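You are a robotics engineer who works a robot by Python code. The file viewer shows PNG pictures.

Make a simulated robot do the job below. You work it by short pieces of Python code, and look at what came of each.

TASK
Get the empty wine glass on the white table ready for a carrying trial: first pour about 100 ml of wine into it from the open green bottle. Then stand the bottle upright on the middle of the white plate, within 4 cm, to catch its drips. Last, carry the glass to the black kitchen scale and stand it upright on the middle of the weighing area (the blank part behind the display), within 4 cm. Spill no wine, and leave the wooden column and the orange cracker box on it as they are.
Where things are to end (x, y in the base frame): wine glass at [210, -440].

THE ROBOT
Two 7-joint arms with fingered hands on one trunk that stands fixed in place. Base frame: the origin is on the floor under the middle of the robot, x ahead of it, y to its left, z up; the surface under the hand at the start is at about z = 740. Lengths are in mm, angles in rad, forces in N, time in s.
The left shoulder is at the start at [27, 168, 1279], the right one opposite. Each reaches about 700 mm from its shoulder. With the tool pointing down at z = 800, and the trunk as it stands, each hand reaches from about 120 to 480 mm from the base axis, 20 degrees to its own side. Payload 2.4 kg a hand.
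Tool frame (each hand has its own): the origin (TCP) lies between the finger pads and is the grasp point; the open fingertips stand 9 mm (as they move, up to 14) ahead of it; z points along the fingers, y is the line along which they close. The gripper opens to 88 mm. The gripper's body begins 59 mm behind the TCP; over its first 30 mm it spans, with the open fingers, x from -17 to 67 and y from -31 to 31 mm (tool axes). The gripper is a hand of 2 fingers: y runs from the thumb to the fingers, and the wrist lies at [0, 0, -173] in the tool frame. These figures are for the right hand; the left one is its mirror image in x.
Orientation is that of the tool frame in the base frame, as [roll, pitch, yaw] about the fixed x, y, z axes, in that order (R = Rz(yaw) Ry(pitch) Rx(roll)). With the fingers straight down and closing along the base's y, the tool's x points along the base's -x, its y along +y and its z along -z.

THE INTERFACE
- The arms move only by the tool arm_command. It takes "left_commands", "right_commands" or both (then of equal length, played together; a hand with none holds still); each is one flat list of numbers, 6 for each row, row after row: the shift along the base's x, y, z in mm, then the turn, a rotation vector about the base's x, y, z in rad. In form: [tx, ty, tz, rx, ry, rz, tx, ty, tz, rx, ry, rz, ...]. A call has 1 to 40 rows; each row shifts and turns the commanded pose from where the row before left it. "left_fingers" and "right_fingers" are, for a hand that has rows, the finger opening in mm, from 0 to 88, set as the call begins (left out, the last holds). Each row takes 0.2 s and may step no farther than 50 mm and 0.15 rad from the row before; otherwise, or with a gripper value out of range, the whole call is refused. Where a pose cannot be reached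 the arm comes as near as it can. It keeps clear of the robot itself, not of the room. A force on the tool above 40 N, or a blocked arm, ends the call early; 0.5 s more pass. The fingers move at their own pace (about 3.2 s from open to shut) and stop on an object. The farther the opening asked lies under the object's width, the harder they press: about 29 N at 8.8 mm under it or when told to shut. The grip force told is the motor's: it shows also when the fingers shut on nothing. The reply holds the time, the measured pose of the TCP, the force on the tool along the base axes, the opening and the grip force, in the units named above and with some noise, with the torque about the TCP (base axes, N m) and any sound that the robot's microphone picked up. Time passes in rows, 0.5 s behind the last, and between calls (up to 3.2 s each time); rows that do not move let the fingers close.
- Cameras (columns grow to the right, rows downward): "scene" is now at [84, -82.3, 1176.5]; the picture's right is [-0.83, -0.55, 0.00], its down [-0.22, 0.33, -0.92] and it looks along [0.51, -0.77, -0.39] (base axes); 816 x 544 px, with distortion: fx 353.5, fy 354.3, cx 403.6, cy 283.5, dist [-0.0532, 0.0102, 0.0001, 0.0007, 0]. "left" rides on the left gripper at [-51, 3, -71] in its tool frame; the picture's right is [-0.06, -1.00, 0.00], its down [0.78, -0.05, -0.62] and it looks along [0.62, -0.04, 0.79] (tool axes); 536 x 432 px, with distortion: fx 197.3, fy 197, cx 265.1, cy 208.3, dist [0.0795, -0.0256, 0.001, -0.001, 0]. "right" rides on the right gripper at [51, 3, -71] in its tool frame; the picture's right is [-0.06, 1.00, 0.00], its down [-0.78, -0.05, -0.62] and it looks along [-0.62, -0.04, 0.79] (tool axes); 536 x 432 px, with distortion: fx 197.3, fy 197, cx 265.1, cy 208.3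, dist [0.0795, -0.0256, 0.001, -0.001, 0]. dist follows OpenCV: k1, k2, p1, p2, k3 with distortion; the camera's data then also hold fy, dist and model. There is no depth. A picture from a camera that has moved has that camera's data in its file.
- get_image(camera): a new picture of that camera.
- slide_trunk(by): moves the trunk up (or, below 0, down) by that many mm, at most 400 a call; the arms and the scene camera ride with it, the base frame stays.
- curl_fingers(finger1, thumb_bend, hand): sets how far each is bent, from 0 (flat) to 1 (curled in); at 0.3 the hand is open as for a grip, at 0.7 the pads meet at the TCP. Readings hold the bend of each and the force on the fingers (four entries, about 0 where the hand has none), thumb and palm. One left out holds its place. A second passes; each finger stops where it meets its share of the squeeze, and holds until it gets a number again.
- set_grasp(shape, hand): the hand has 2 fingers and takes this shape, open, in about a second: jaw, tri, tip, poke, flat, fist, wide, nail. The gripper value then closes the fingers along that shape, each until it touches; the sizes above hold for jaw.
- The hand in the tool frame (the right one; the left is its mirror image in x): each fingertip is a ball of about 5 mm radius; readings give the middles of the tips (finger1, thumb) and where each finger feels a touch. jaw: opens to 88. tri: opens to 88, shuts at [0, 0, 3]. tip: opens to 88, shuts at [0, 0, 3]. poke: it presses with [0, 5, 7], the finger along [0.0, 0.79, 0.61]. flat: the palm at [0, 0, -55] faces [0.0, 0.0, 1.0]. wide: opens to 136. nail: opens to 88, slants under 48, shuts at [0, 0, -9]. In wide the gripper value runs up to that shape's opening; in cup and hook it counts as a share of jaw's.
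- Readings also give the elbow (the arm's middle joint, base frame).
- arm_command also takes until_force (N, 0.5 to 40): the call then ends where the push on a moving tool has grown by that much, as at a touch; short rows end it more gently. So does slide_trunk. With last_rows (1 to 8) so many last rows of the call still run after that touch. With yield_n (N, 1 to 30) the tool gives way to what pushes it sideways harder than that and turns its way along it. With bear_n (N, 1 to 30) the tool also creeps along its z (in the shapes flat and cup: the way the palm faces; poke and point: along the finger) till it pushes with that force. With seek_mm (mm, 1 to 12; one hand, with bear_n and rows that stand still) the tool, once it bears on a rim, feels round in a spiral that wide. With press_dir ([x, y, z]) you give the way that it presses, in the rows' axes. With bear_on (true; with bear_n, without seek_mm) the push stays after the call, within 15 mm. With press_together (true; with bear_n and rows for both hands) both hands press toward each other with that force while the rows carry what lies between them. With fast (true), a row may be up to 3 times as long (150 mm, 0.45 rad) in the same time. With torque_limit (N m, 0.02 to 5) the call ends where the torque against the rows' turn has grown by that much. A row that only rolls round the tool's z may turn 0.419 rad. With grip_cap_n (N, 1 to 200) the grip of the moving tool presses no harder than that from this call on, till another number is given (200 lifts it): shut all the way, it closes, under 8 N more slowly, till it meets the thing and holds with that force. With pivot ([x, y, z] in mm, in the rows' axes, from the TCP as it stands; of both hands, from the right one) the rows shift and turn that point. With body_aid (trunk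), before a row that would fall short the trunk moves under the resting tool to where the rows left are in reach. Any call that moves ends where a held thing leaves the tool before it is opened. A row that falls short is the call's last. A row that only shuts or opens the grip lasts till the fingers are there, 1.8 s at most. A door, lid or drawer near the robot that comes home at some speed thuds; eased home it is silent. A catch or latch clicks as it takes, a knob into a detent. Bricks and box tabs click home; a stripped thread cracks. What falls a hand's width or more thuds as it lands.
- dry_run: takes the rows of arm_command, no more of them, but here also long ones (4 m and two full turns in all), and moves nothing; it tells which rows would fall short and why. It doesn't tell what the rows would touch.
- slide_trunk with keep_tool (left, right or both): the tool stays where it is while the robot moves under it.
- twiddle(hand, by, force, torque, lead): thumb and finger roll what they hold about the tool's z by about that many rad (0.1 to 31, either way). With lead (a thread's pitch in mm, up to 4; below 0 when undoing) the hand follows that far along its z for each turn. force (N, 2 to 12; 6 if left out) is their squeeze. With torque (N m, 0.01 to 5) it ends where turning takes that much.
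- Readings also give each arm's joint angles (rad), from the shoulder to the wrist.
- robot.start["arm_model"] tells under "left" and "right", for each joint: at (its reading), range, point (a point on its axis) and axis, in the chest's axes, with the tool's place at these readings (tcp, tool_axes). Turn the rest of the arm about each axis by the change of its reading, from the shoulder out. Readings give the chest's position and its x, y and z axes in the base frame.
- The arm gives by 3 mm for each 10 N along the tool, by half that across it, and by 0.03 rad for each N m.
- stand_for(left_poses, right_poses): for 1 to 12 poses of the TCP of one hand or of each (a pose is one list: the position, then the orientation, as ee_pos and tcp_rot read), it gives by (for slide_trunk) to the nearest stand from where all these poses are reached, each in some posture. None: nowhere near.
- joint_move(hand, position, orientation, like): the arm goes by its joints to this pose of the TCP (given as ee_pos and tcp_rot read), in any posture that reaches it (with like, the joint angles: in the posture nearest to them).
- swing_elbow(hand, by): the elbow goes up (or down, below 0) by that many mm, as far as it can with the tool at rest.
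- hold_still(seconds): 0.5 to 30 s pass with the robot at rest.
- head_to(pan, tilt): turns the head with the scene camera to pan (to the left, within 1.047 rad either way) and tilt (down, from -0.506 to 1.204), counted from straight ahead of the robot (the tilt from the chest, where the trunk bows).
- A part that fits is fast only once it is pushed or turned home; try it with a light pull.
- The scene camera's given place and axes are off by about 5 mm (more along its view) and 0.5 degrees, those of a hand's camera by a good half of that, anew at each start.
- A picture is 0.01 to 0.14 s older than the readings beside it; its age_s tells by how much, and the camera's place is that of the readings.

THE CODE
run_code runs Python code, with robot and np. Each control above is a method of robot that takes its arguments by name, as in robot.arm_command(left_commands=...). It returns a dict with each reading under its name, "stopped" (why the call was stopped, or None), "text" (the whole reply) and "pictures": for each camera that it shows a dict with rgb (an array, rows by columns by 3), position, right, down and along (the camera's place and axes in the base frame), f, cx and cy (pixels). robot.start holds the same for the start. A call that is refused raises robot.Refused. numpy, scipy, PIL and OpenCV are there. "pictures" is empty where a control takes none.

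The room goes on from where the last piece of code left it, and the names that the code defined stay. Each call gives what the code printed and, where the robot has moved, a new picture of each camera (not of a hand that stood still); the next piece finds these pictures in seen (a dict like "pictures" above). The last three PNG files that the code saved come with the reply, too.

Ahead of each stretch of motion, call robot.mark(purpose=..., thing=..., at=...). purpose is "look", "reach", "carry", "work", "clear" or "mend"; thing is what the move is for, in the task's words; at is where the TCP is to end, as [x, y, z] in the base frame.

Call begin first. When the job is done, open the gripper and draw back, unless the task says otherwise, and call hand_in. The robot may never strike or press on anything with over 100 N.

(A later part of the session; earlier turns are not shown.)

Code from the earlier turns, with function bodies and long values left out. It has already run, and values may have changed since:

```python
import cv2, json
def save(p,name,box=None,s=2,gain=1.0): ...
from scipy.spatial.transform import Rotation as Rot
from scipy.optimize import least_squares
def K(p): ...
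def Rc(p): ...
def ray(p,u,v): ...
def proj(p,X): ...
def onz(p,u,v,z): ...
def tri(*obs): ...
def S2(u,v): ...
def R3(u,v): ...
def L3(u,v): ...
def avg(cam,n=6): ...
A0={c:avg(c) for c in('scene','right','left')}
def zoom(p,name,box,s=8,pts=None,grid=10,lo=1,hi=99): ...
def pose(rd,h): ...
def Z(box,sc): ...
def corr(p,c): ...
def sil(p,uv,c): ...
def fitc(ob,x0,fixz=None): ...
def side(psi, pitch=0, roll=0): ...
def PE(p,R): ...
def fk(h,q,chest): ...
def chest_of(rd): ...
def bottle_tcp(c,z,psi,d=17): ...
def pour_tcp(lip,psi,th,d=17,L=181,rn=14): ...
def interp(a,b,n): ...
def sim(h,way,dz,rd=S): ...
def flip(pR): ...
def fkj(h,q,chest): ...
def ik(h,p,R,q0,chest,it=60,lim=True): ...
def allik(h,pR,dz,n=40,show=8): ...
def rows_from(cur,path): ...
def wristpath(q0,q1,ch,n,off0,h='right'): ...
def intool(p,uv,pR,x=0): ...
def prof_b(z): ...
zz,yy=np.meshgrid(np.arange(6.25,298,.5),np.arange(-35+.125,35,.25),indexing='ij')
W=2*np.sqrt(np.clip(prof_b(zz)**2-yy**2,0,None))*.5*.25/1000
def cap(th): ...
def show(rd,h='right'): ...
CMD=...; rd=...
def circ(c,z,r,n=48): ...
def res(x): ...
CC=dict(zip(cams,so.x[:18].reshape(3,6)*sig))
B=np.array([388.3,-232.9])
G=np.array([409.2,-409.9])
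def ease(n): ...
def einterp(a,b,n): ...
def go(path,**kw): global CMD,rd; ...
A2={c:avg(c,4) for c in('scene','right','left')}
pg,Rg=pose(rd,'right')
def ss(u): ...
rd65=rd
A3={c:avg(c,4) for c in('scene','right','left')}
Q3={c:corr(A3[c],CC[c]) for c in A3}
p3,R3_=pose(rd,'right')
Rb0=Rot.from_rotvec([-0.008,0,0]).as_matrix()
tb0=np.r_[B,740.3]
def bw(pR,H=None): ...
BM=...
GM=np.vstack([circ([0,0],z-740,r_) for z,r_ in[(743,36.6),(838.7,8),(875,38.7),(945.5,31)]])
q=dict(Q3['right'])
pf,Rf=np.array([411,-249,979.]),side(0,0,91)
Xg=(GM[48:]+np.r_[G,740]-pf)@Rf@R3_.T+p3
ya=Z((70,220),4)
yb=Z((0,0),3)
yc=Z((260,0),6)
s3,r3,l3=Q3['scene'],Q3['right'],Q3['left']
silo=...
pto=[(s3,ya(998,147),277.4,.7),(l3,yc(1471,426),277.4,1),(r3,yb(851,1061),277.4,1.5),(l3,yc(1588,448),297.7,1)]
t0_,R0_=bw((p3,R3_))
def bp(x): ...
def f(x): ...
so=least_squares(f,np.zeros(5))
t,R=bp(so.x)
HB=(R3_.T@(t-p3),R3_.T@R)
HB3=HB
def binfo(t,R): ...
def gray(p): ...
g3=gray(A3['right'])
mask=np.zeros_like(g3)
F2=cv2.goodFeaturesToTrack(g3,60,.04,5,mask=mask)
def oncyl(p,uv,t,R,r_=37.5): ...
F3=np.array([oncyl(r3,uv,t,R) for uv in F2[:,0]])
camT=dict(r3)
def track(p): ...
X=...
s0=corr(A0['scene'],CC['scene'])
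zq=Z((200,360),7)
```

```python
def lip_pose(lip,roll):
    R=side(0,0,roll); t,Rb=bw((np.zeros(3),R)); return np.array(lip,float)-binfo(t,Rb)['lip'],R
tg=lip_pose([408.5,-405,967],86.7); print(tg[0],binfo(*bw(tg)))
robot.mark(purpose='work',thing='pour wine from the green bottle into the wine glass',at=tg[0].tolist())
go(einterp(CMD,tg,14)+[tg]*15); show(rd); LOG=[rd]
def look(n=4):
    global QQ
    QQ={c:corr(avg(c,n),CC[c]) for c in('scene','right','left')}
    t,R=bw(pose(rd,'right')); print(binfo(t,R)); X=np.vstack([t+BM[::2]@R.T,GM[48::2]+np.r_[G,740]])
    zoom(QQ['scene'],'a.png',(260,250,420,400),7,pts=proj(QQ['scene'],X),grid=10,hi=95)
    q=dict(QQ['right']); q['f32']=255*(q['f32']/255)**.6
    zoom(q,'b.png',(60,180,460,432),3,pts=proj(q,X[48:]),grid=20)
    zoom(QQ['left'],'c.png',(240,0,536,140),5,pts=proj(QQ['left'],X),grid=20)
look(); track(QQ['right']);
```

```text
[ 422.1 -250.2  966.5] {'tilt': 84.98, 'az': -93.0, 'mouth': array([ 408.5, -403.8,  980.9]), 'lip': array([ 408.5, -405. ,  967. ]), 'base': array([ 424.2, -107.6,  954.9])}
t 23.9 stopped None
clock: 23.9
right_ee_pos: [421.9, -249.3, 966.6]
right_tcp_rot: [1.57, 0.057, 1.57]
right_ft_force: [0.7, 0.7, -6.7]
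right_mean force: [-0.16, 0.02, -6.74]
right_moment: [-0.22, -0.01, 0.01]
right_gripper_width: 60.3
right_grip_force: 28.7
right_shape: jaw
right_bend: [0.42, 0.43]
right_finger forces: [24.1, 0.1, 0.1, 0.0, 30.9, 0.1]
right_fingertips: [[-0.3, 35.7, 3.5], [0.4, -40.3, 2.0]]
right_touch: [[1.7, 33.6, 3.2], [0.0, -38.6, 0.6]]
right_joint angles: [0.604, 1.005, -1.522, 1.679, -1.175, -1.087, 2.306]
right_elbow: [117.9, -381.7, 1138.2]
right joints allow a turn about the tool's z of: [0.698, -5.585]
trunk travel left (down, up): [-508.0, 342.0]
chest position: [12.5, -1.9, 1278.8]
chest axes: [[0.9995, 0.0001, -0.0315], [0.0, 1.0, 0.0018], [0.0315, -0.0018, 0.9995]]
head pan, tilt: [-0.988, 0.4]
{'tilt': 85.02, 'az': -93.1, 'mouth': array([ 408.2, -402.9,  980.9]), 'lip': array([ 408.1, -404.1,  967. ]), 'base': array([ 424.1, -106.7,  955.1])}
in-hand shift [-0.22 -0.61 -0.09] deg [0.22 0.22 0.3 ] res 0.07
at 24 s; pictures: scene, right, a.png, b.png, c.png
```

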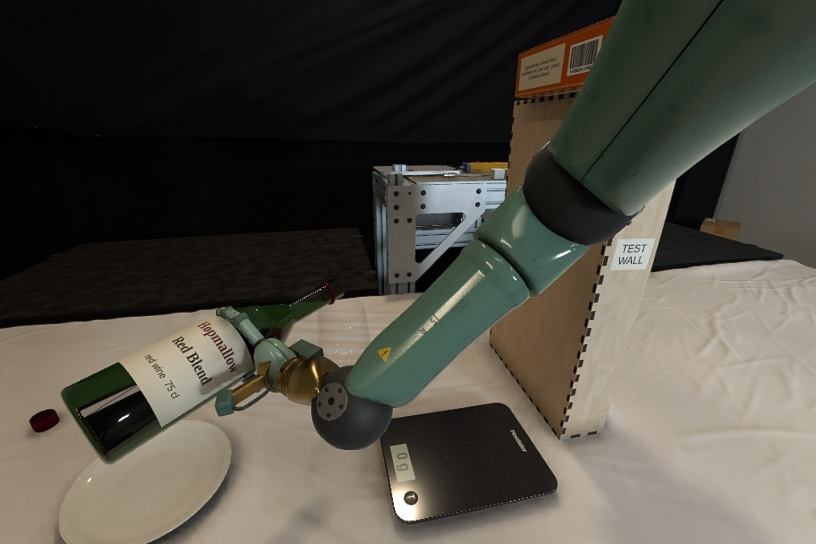

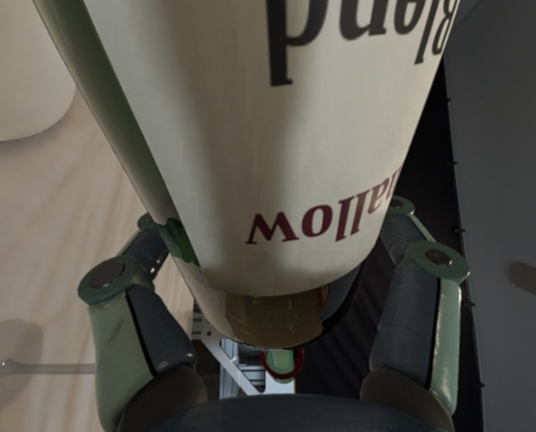

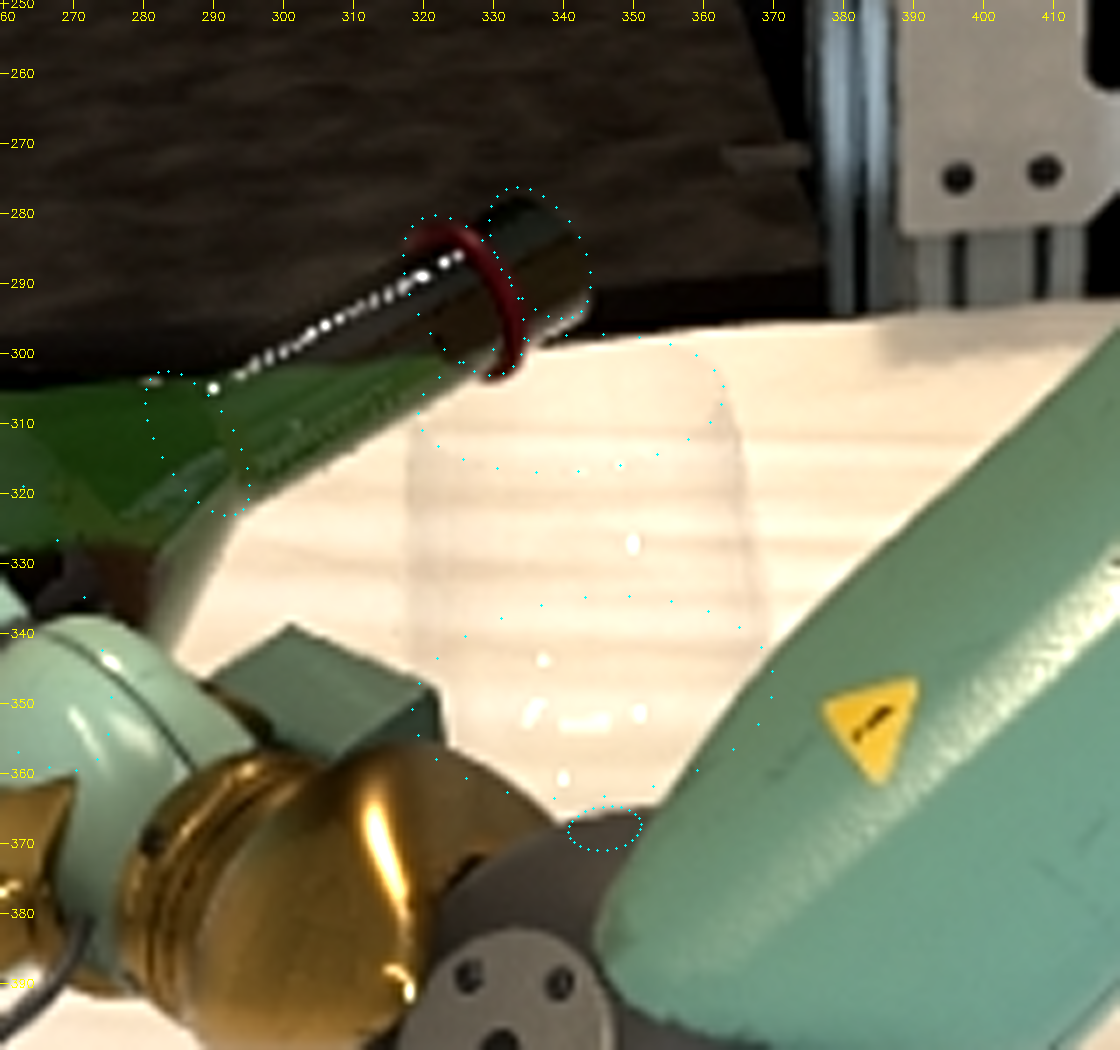

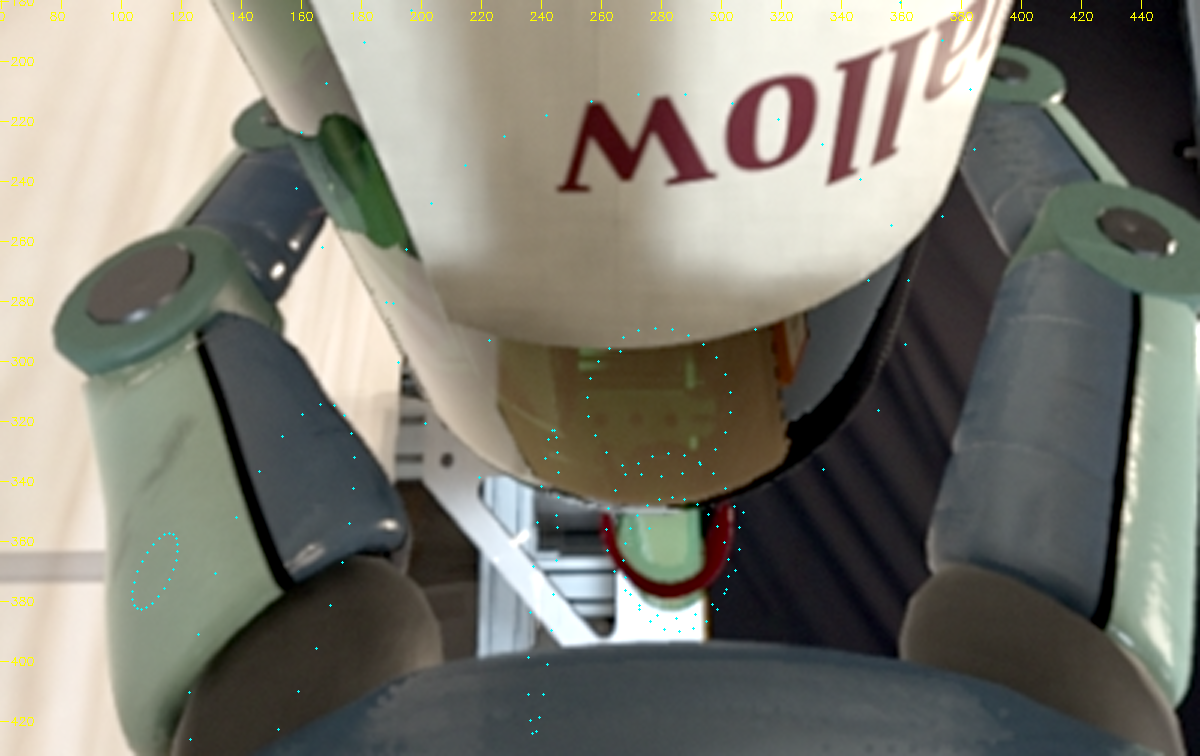

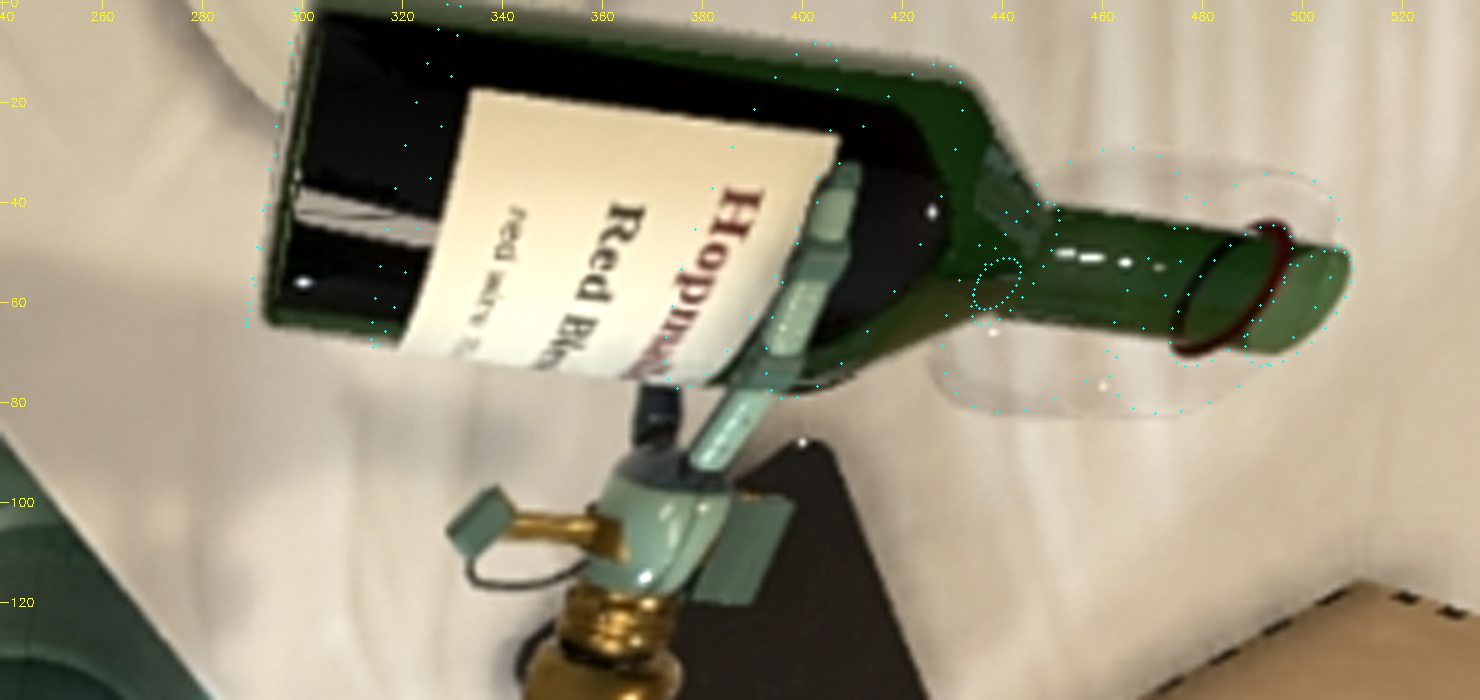

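```python
EMPTY=QQ
HB=track(QQ['right'])
roll=90.8
tg=lip_pose([409,-406,960],roll); print(tg[0],binfo(*bw(tg)))
go(einterp(CMD,tg,8)+[tg]*6); LOG.append(rd)
def brief(): print(rd['clock'],rd['stopped'],rd['right_ee_pos'],rd.get('right_mean force'),rd['right_moment'],rd['right_gripper_width'],[x for x in rd['text'].split('\n') if 'sound' in x or 'hear' in x])
brief(); look(3); track(QQ['right']);
```

```text
in-hand shift [-0.22 -0.61 -0.09] deg [0.22 0.22 0.3 ] res 0.07
[ 422.1 -251.4  972. ] {'tilt': 89.37, 'az': -92.8, 'mouth': array([ 409.1, -405.9,  974. ]), 'lip': array([ 409., -406.,  960.]), 'base': array([ 423.5, -108.5,  970.7])}
26.8 None [420.8, -250.3, 972.1] [-0.27, -0.17, -6.84] [-0.22, -0.04, 0.02] 57.8 []
{'tilt': 89.36, 'az': -92.8, 'mouth': array([ 407.8, -404.8,  974.1]), 'lip': array([ 407.8, -404.9,  960.2]), 'base': array([ 422.2, -107.4,  970.8])}
in-hand shift [-0.32 -2.18 -0.7 ] deg [0.66 0.21 0.37] res 0.1
at 27 s; pictures: scene, right, a.png, b.png, c.png
```

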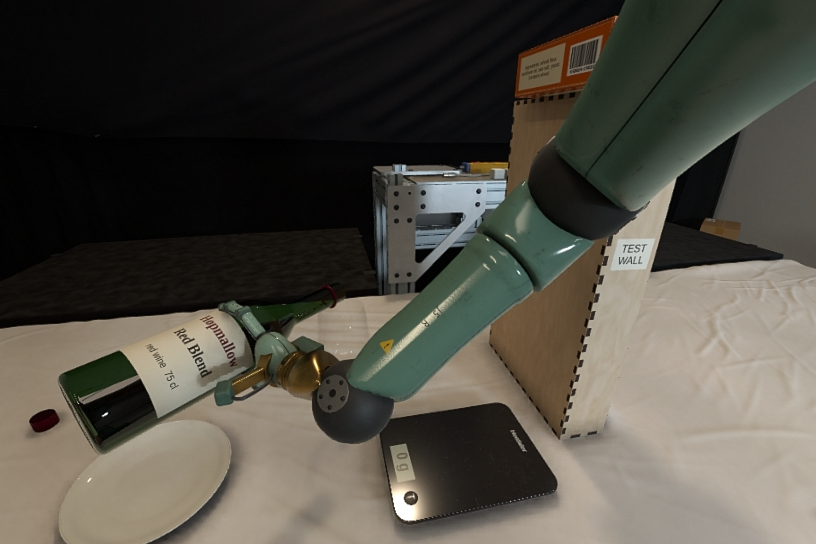

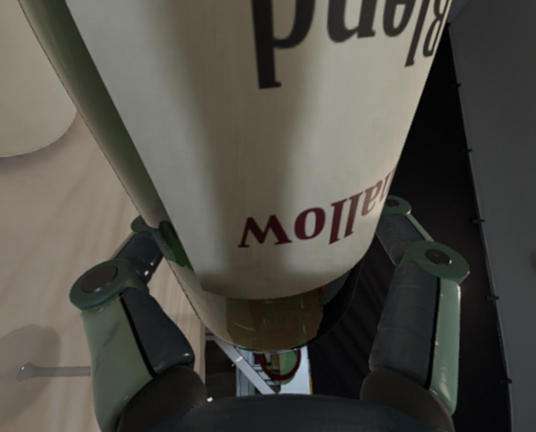

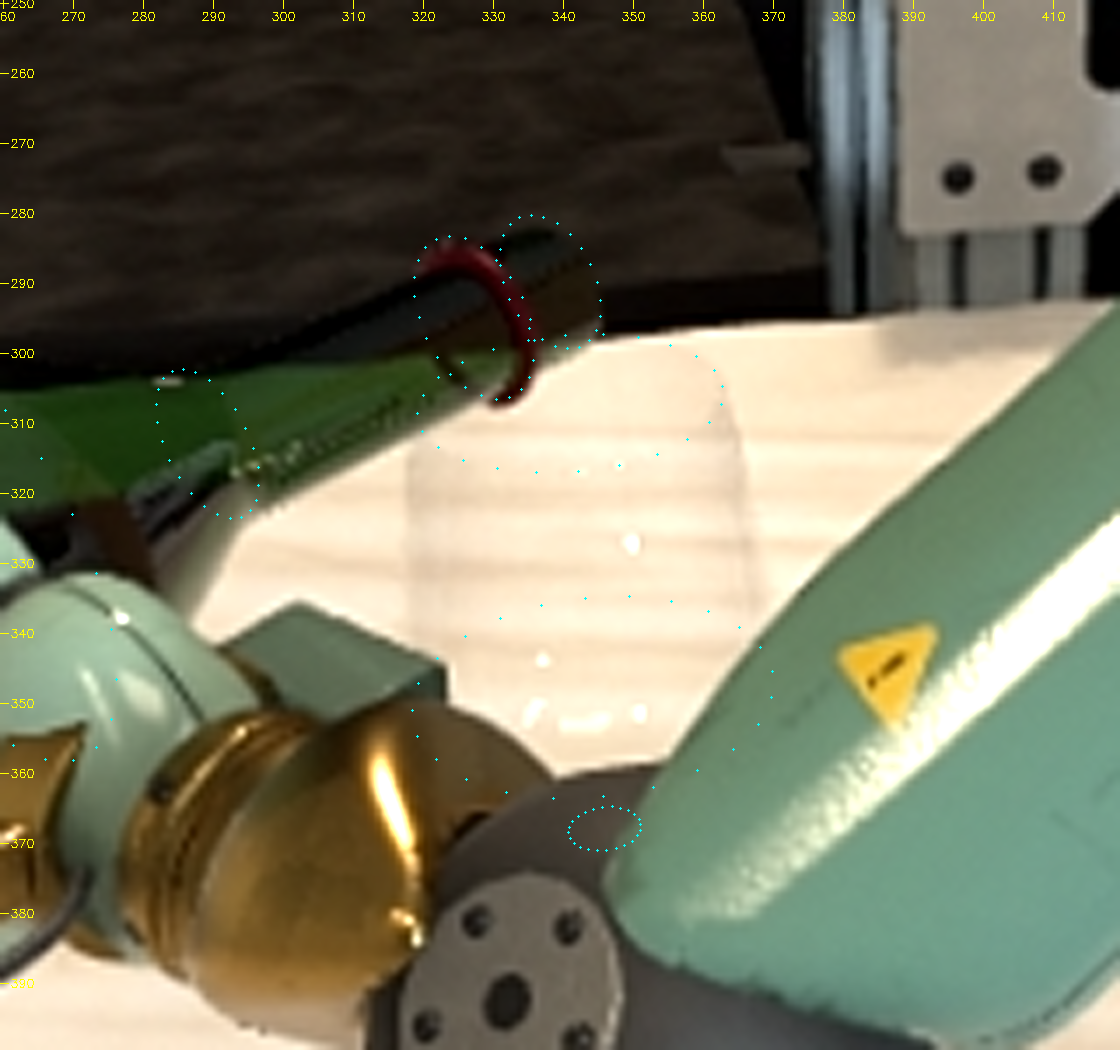

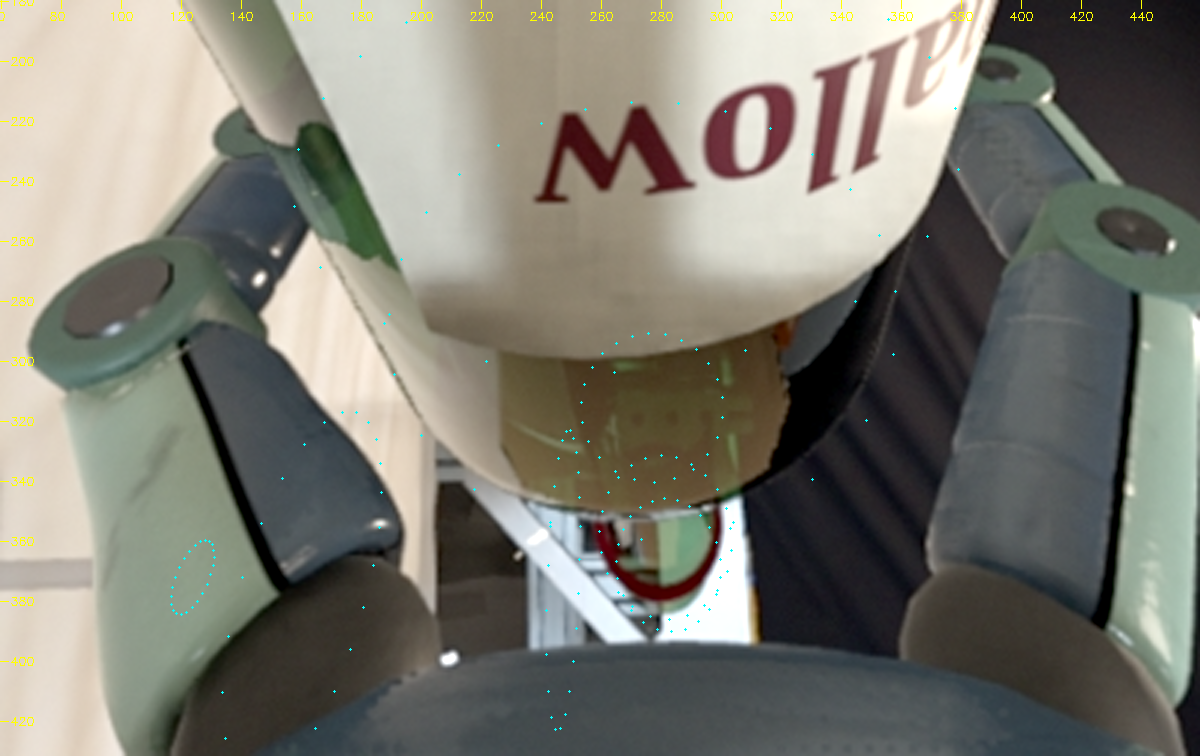

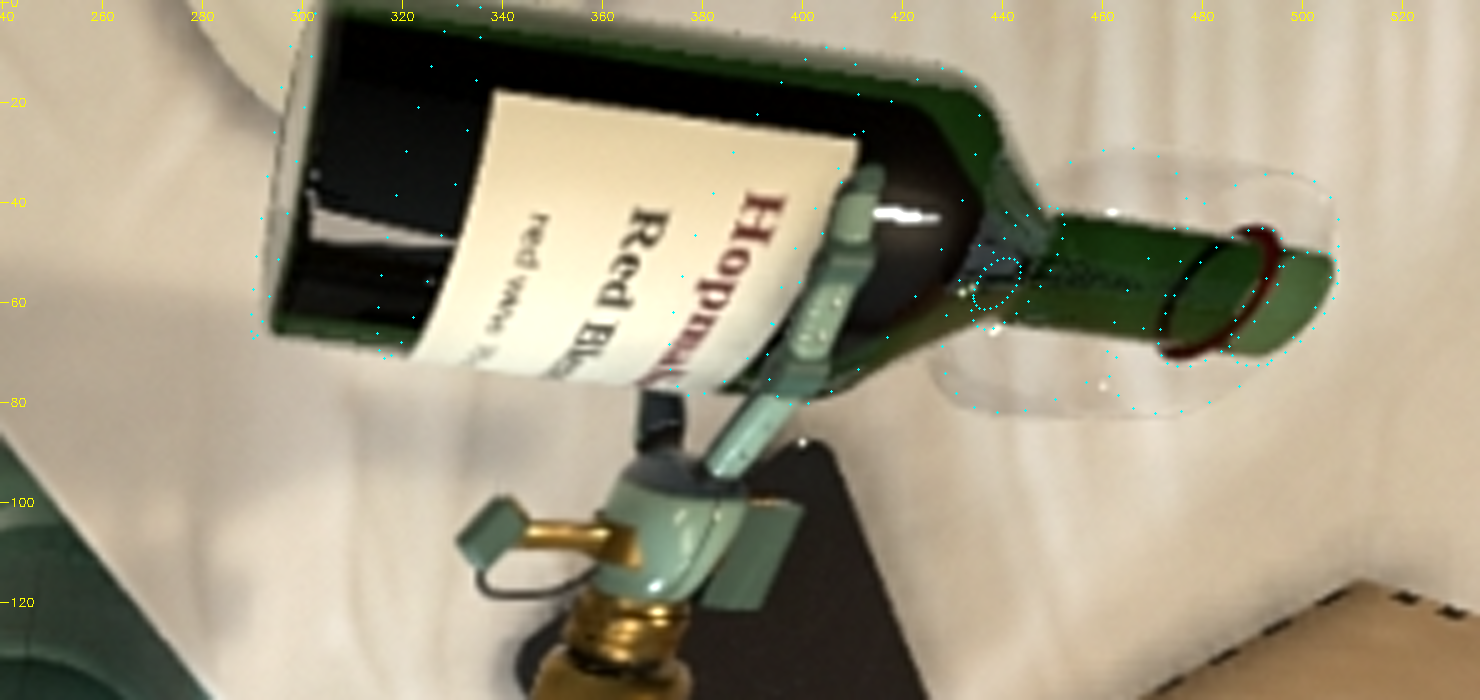

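```python
HB=track(QQ['right'])
roll=91.8
tg=lip_pose([409,-406,959],roll); print(tg[0],binfo(*bw(tg)))
go(einterp(CMD,tg,3)+[tg]*6); LOG.append(rd)
brief(); print(rd['right_fingertips'],rd['right_finger forces']); look(3); track(QQ['right']);
```

```text
in-hand shift [-0.32 -2.18 -0.7 ] deg [0.66 0.21 0.37] res 0.1
[ 422.6 -251.6  975.4] {'tilt': 90.42, 'az': -92.8, 'mouth': array([ 409. , -406.1,  973. ]), 'lip': array([ 409., -406.,  959.]), 'base': array([ 423.4, -108.8,  975.2])}
29.5 None [422.2, -250.2, 975.5] [-0.02, -0.03, -6.75] [-0.2, -0.01, -0.01] 57.7 []
[[0.2, 34.2, 3.5], [0.0, -43.0, 1.1]] [24.5, 0.0, 0.0, 0.0, 31.3, 0.0]
{'tilt': 90.34, 'az': -92.8, 'mouth': array([ 408.6, -404.7,  973.3]), 'lip': array([ 408.6, -404.6,  959.3]), 'base': array([ 423. , -107.4,  975.1])}
in-hand shift [-0.34 -2.21 -0.72] deg [0.66 0.39 0.44] res 0.11
at 30 s; pictures: scene, right, a.png, b.png, c.png
```

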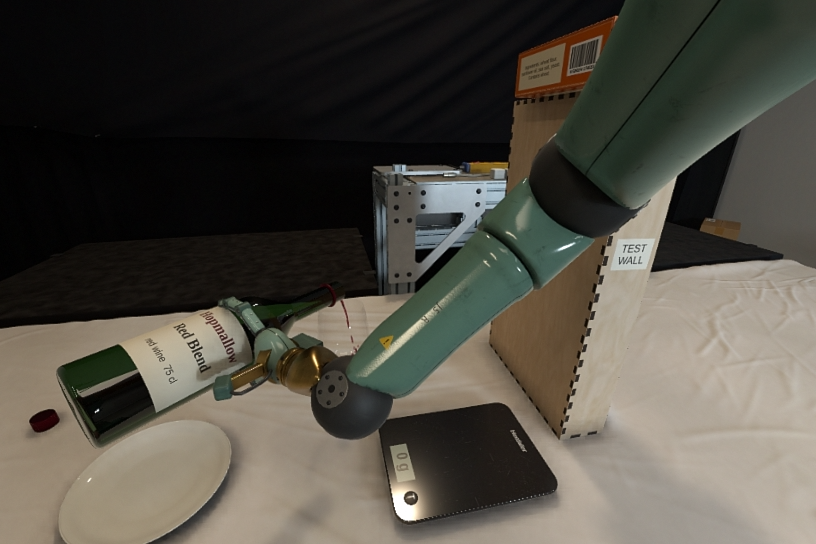

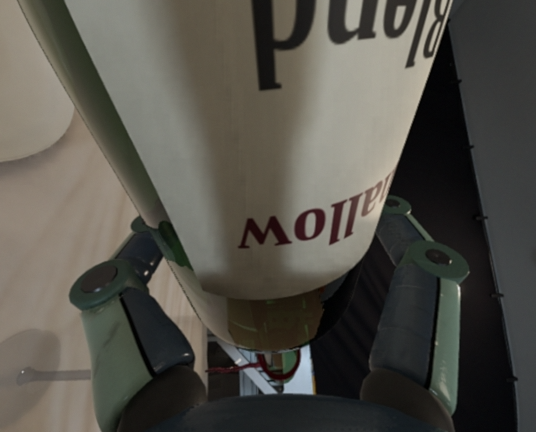

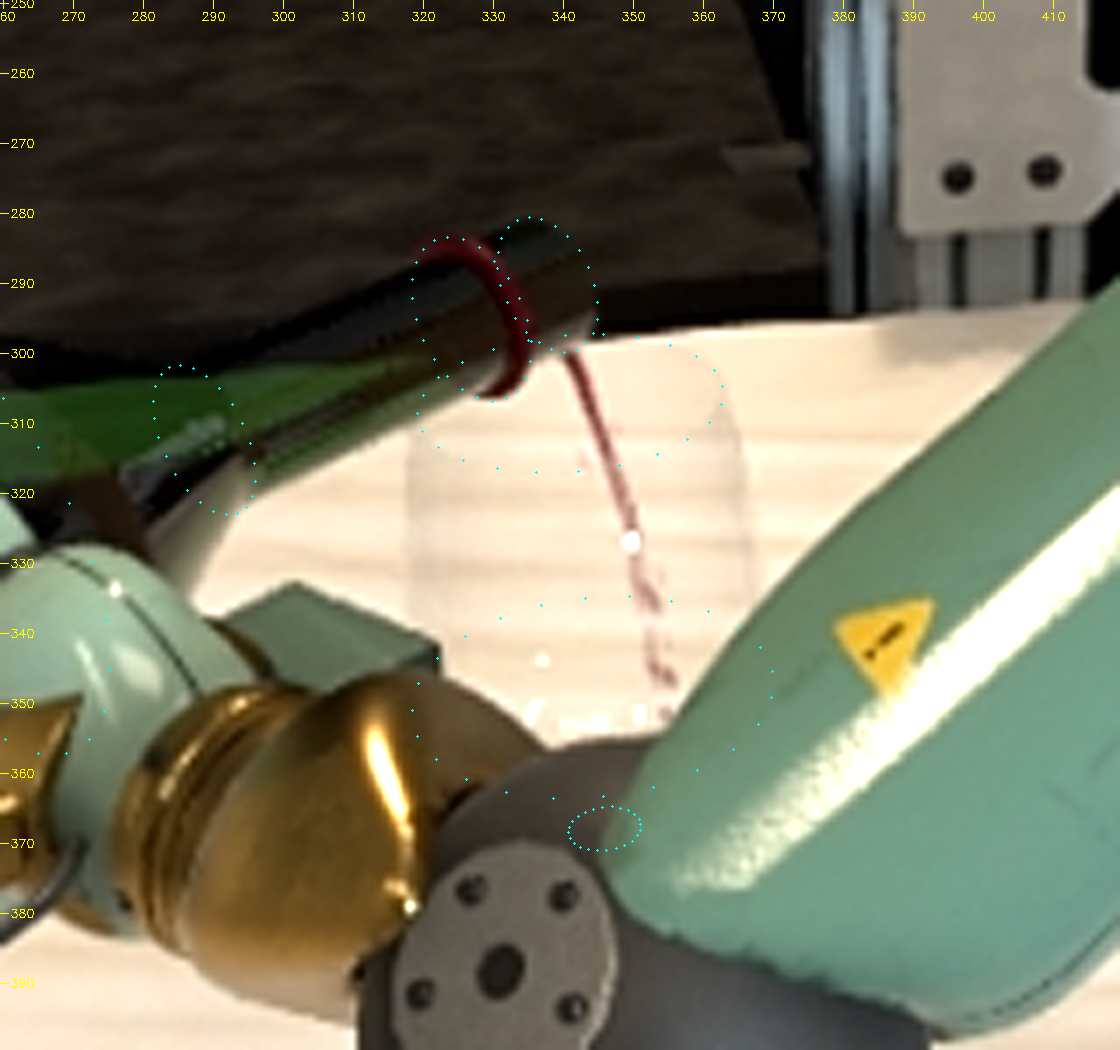

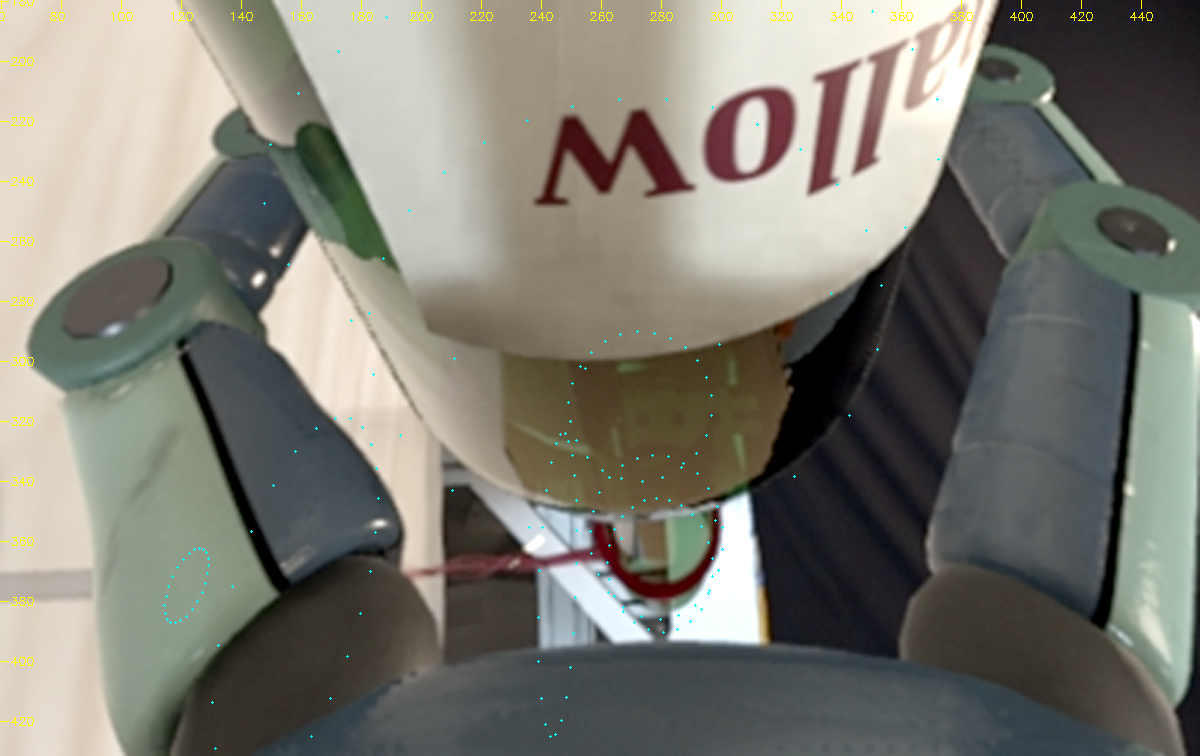

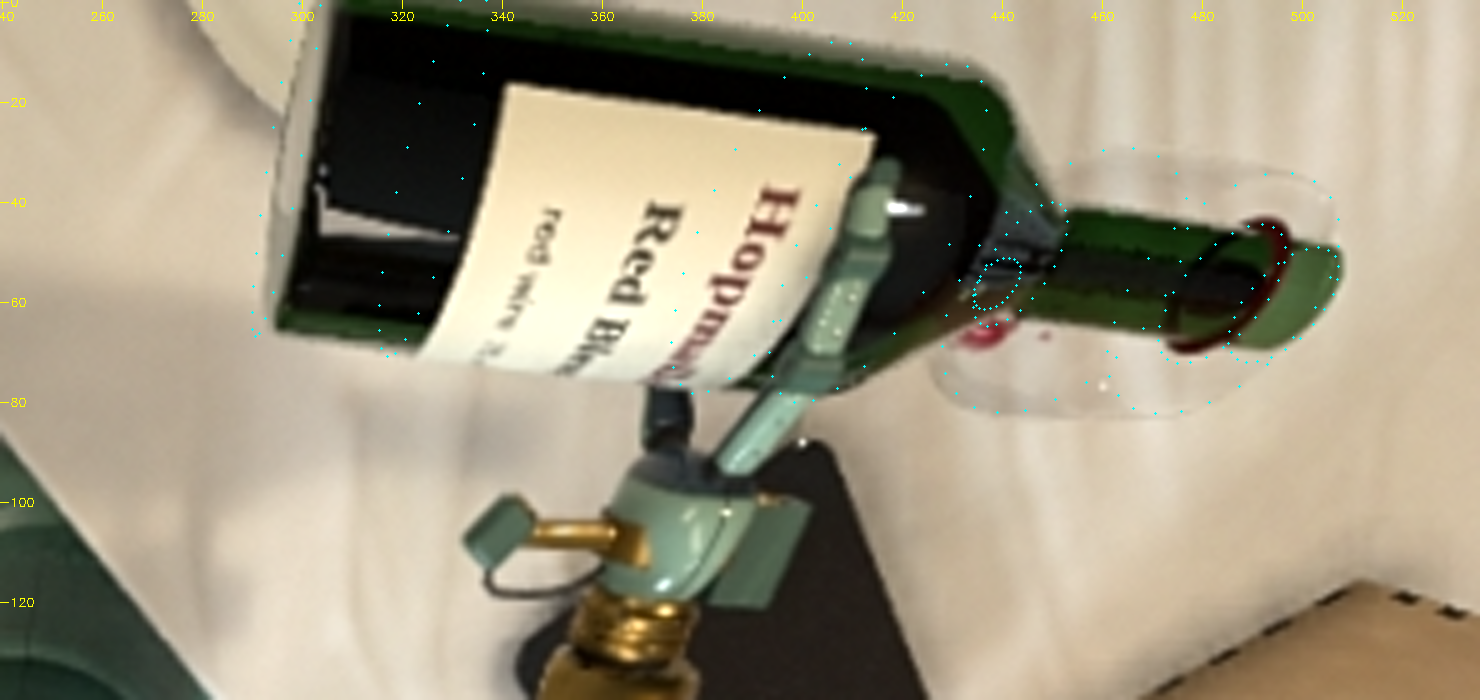

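```python
def rin(z): return np.interp(z,[840,841,844,852,864,880,892,906,918,945.5],[0,13,22,29.8,34.8,37.3,37.1,35.4,34,29.2])
hz=np.arange(840,945,.1); VG=np.cumsum(np.pi*rin(hz)**2*.1)/1000
def level(p):
    p=corr(p,CC['scene']); g=p['rgb'][:,:,1].astype(float); zs=[]
    for u in range(336,346):
        col=g[322:365,u]; thr=.62*np.median(g[318:326,u]); i=np.argmax(col<thr); v=322+i-1+(col[i-1]-thr)/(col[i-1]-col[i])
        o,d=ray(p,u,v); X=o+np.outer((hz-o[2])/d[2],d); ins=np.linalg.norm(X[:,:2]-G,axis=1)<rin(hz); zs.append((hz[np.argmax(ins)],v))
    z,v=np.median(zs,0); return round(v,1),round(z,1),round(float(np.interp(z,hz,VG)),1),p['rgb'][int(v)+2,340].tolist()
roll=93.0
tg=lip_pose([409,-402,958],roll)
go(einterp(CMD,tg,4)+[tg]*4); LOG.append(rd); brief(); print(level(rd['pictures']['scene']))
for i in range(3):
    if level(rd['pictures']['scene'])[2]>70: break
    go([tg]*8); LOG.append(rd); brief(); print(level(rd['pictures']['scene']))
look(3); track(QQ['right']);
```

```text
34.7 None [422.6, -247.9, 977.9] [0.13, -0.21, -6.65] [-0.15, -0.02, 0.02] 57.7 []
Traceback (most recent call last):
  File "code25", line 12, in <module>
    go(einterp(CMD,tg,4)+[tg]*4); LOG.append(rd); brief(); print(level(rd['pictures']['scene']))
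                                                                       ~~~~~~~~~~~~~~^^^^^^^^^
KeyError: 'scene'
at 35 s; pictures: scene, right
```

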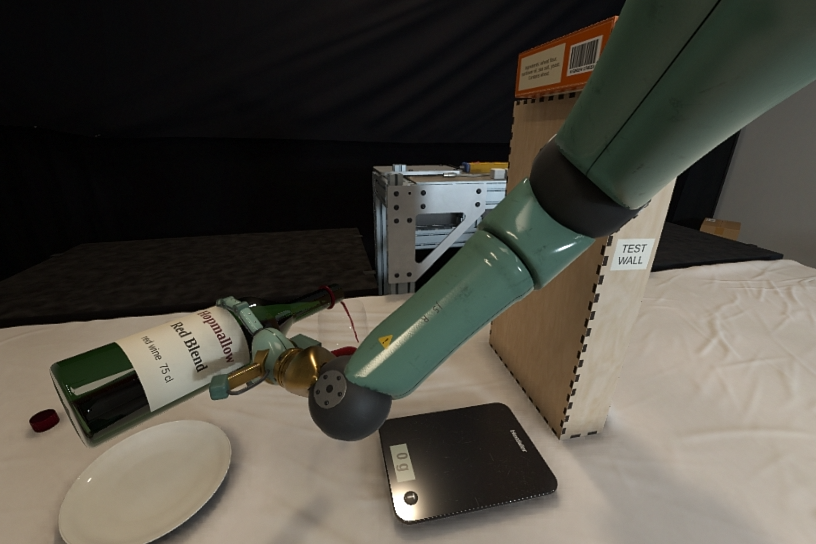

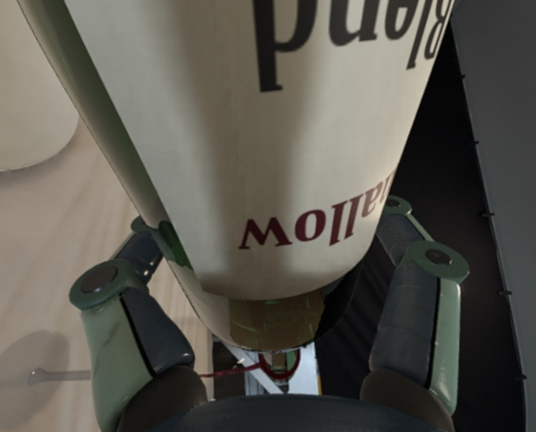

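```python
print('seen',level(seen['scene']))
def lv(): return level(robot.get_image(camera='scene')['pictures']['scene'])
hist=[]
try:
    go([tg]*2)
    for i in range(14):
        L_=lv(); hist.append((rd['clock'],L_[2])); brief(); print('   ',roll,L_)
        rate=(hist[-1][1]-hist[-2][1])/(hist[-1][0]-hist[-2][0]) if len(hist)>1 else 5
        if L_[2]+.6*max(rate,0)>=97 or rd.get('right_mean force',[0,0,-7])[2]>-5.3: break
        if rate<4 and roll<93.9:
            roll+=.3; tg=lip_pose([409,-402,958],roll)
        go(interp(CMD,tg,2)+[tg]*(4 if L_[2]<85 else 1))
finally:
    tg=lip_pose([409,-404,965],86.7)
    go(einterp(CMD,tg,5)+[tg]*15); brief()
print(lv()); look(4)
```

```text
seen (np.float64(347.6), np.float64(856.6), 33.9, [66, 17, 15])
38.4 None [422.6, -247.9, 978.0] [0.53, 0.07, -6.19] [-0.22, -0.03, 0.04] 57.7 []
    93.0 (np.float64(342.8), np.float64(863.6), 58.0, [66, 23, 20])
39.7 None [422.6, -247.9, 978.0] [-0.1, 0.09, -6.25] [-0.17, -0.03, 0.0] 57.7 []
    93.0 (np.float64(341.9), np.float64(865.1), 63.9, [65, 22, 18])
41.0 None [422.6, -247.9, 978.0] [0.12, -0.08, -6.12] [-0.18, -0.01, -0.01] 57.7 []
    93.0 (np.float64(340.5), np.float64(867.6), 73.6, [65, 17, 16])
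42.3 None [422.6, -247.9, 978.0] [-0.15, 0.04, -5.93] [-0.19, -0.01, -0.01] 57.7 []
    93.0 (np.float64(340.5), np.float64(867.6), 73.4, [56, 8, 7])
43.6 None [421.4, -247.5, 979.9] [-0.01, 0.17, -5.93] [-0.19, 0.0, 0.01] 57.7 []
    93.3 (np.float64(340.4), np.float64(867.8), 74.2, [55, 8, 8])
44.9 None [422.6, -248.1, 980.0] [-0.14, 0.15, -6.02] [-0.16, -0.04, 0.02] 57.7 []
    93.6 (np.float64(339.1), np.float64(870.0), 83.0, [64, 12, 11])
46.2 None [422.5, -248.1, 980.0] [-0.06, 0.06, -6.17] [-0.19, -0.01, -0.01] 57.7 []
    93.6 (np.float64(339.0), np.float64(870.0), 83.2, [53, 7, 8])
47.5 None [422.0, -247.9, 981.1] [0.0, -0.14, -5.93] [-0.18, -0.02, 0.01] 57.7 []
    93.89999999999999 (np.float64(337.8), np.float64(872.2), 92.1, [61, 14, 12])
48.2 None [422.0, -247.9, 981.1] [-0.18, 0.33, -5.87] [-0.15, -0.03, -0.02] 57.7 []
    93.89999999999999 (np.float64(336.2), np.float64(874.8), 102.6, [69, 18, 17])
52.3 None [422.1, -246.8, 968.8] [-0.1, -0.01, -5.88] [-0.21, 0.02, 0.02] 57.7 []
(np.float64(337.1), np.float64(873.2), 96.2, [80, 54, 53])
{'tilt': 85.35, 'az': -92.7, 'mouth': array([ 408.6, -400.9,  980.1]), 'lip': array([ 408.6, -402.1,  966.1]), 'base': array([ 422.7, -104.6,  955.9])}
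at 52 s; pictures: scene, right, a.png, b.png, c.png
```

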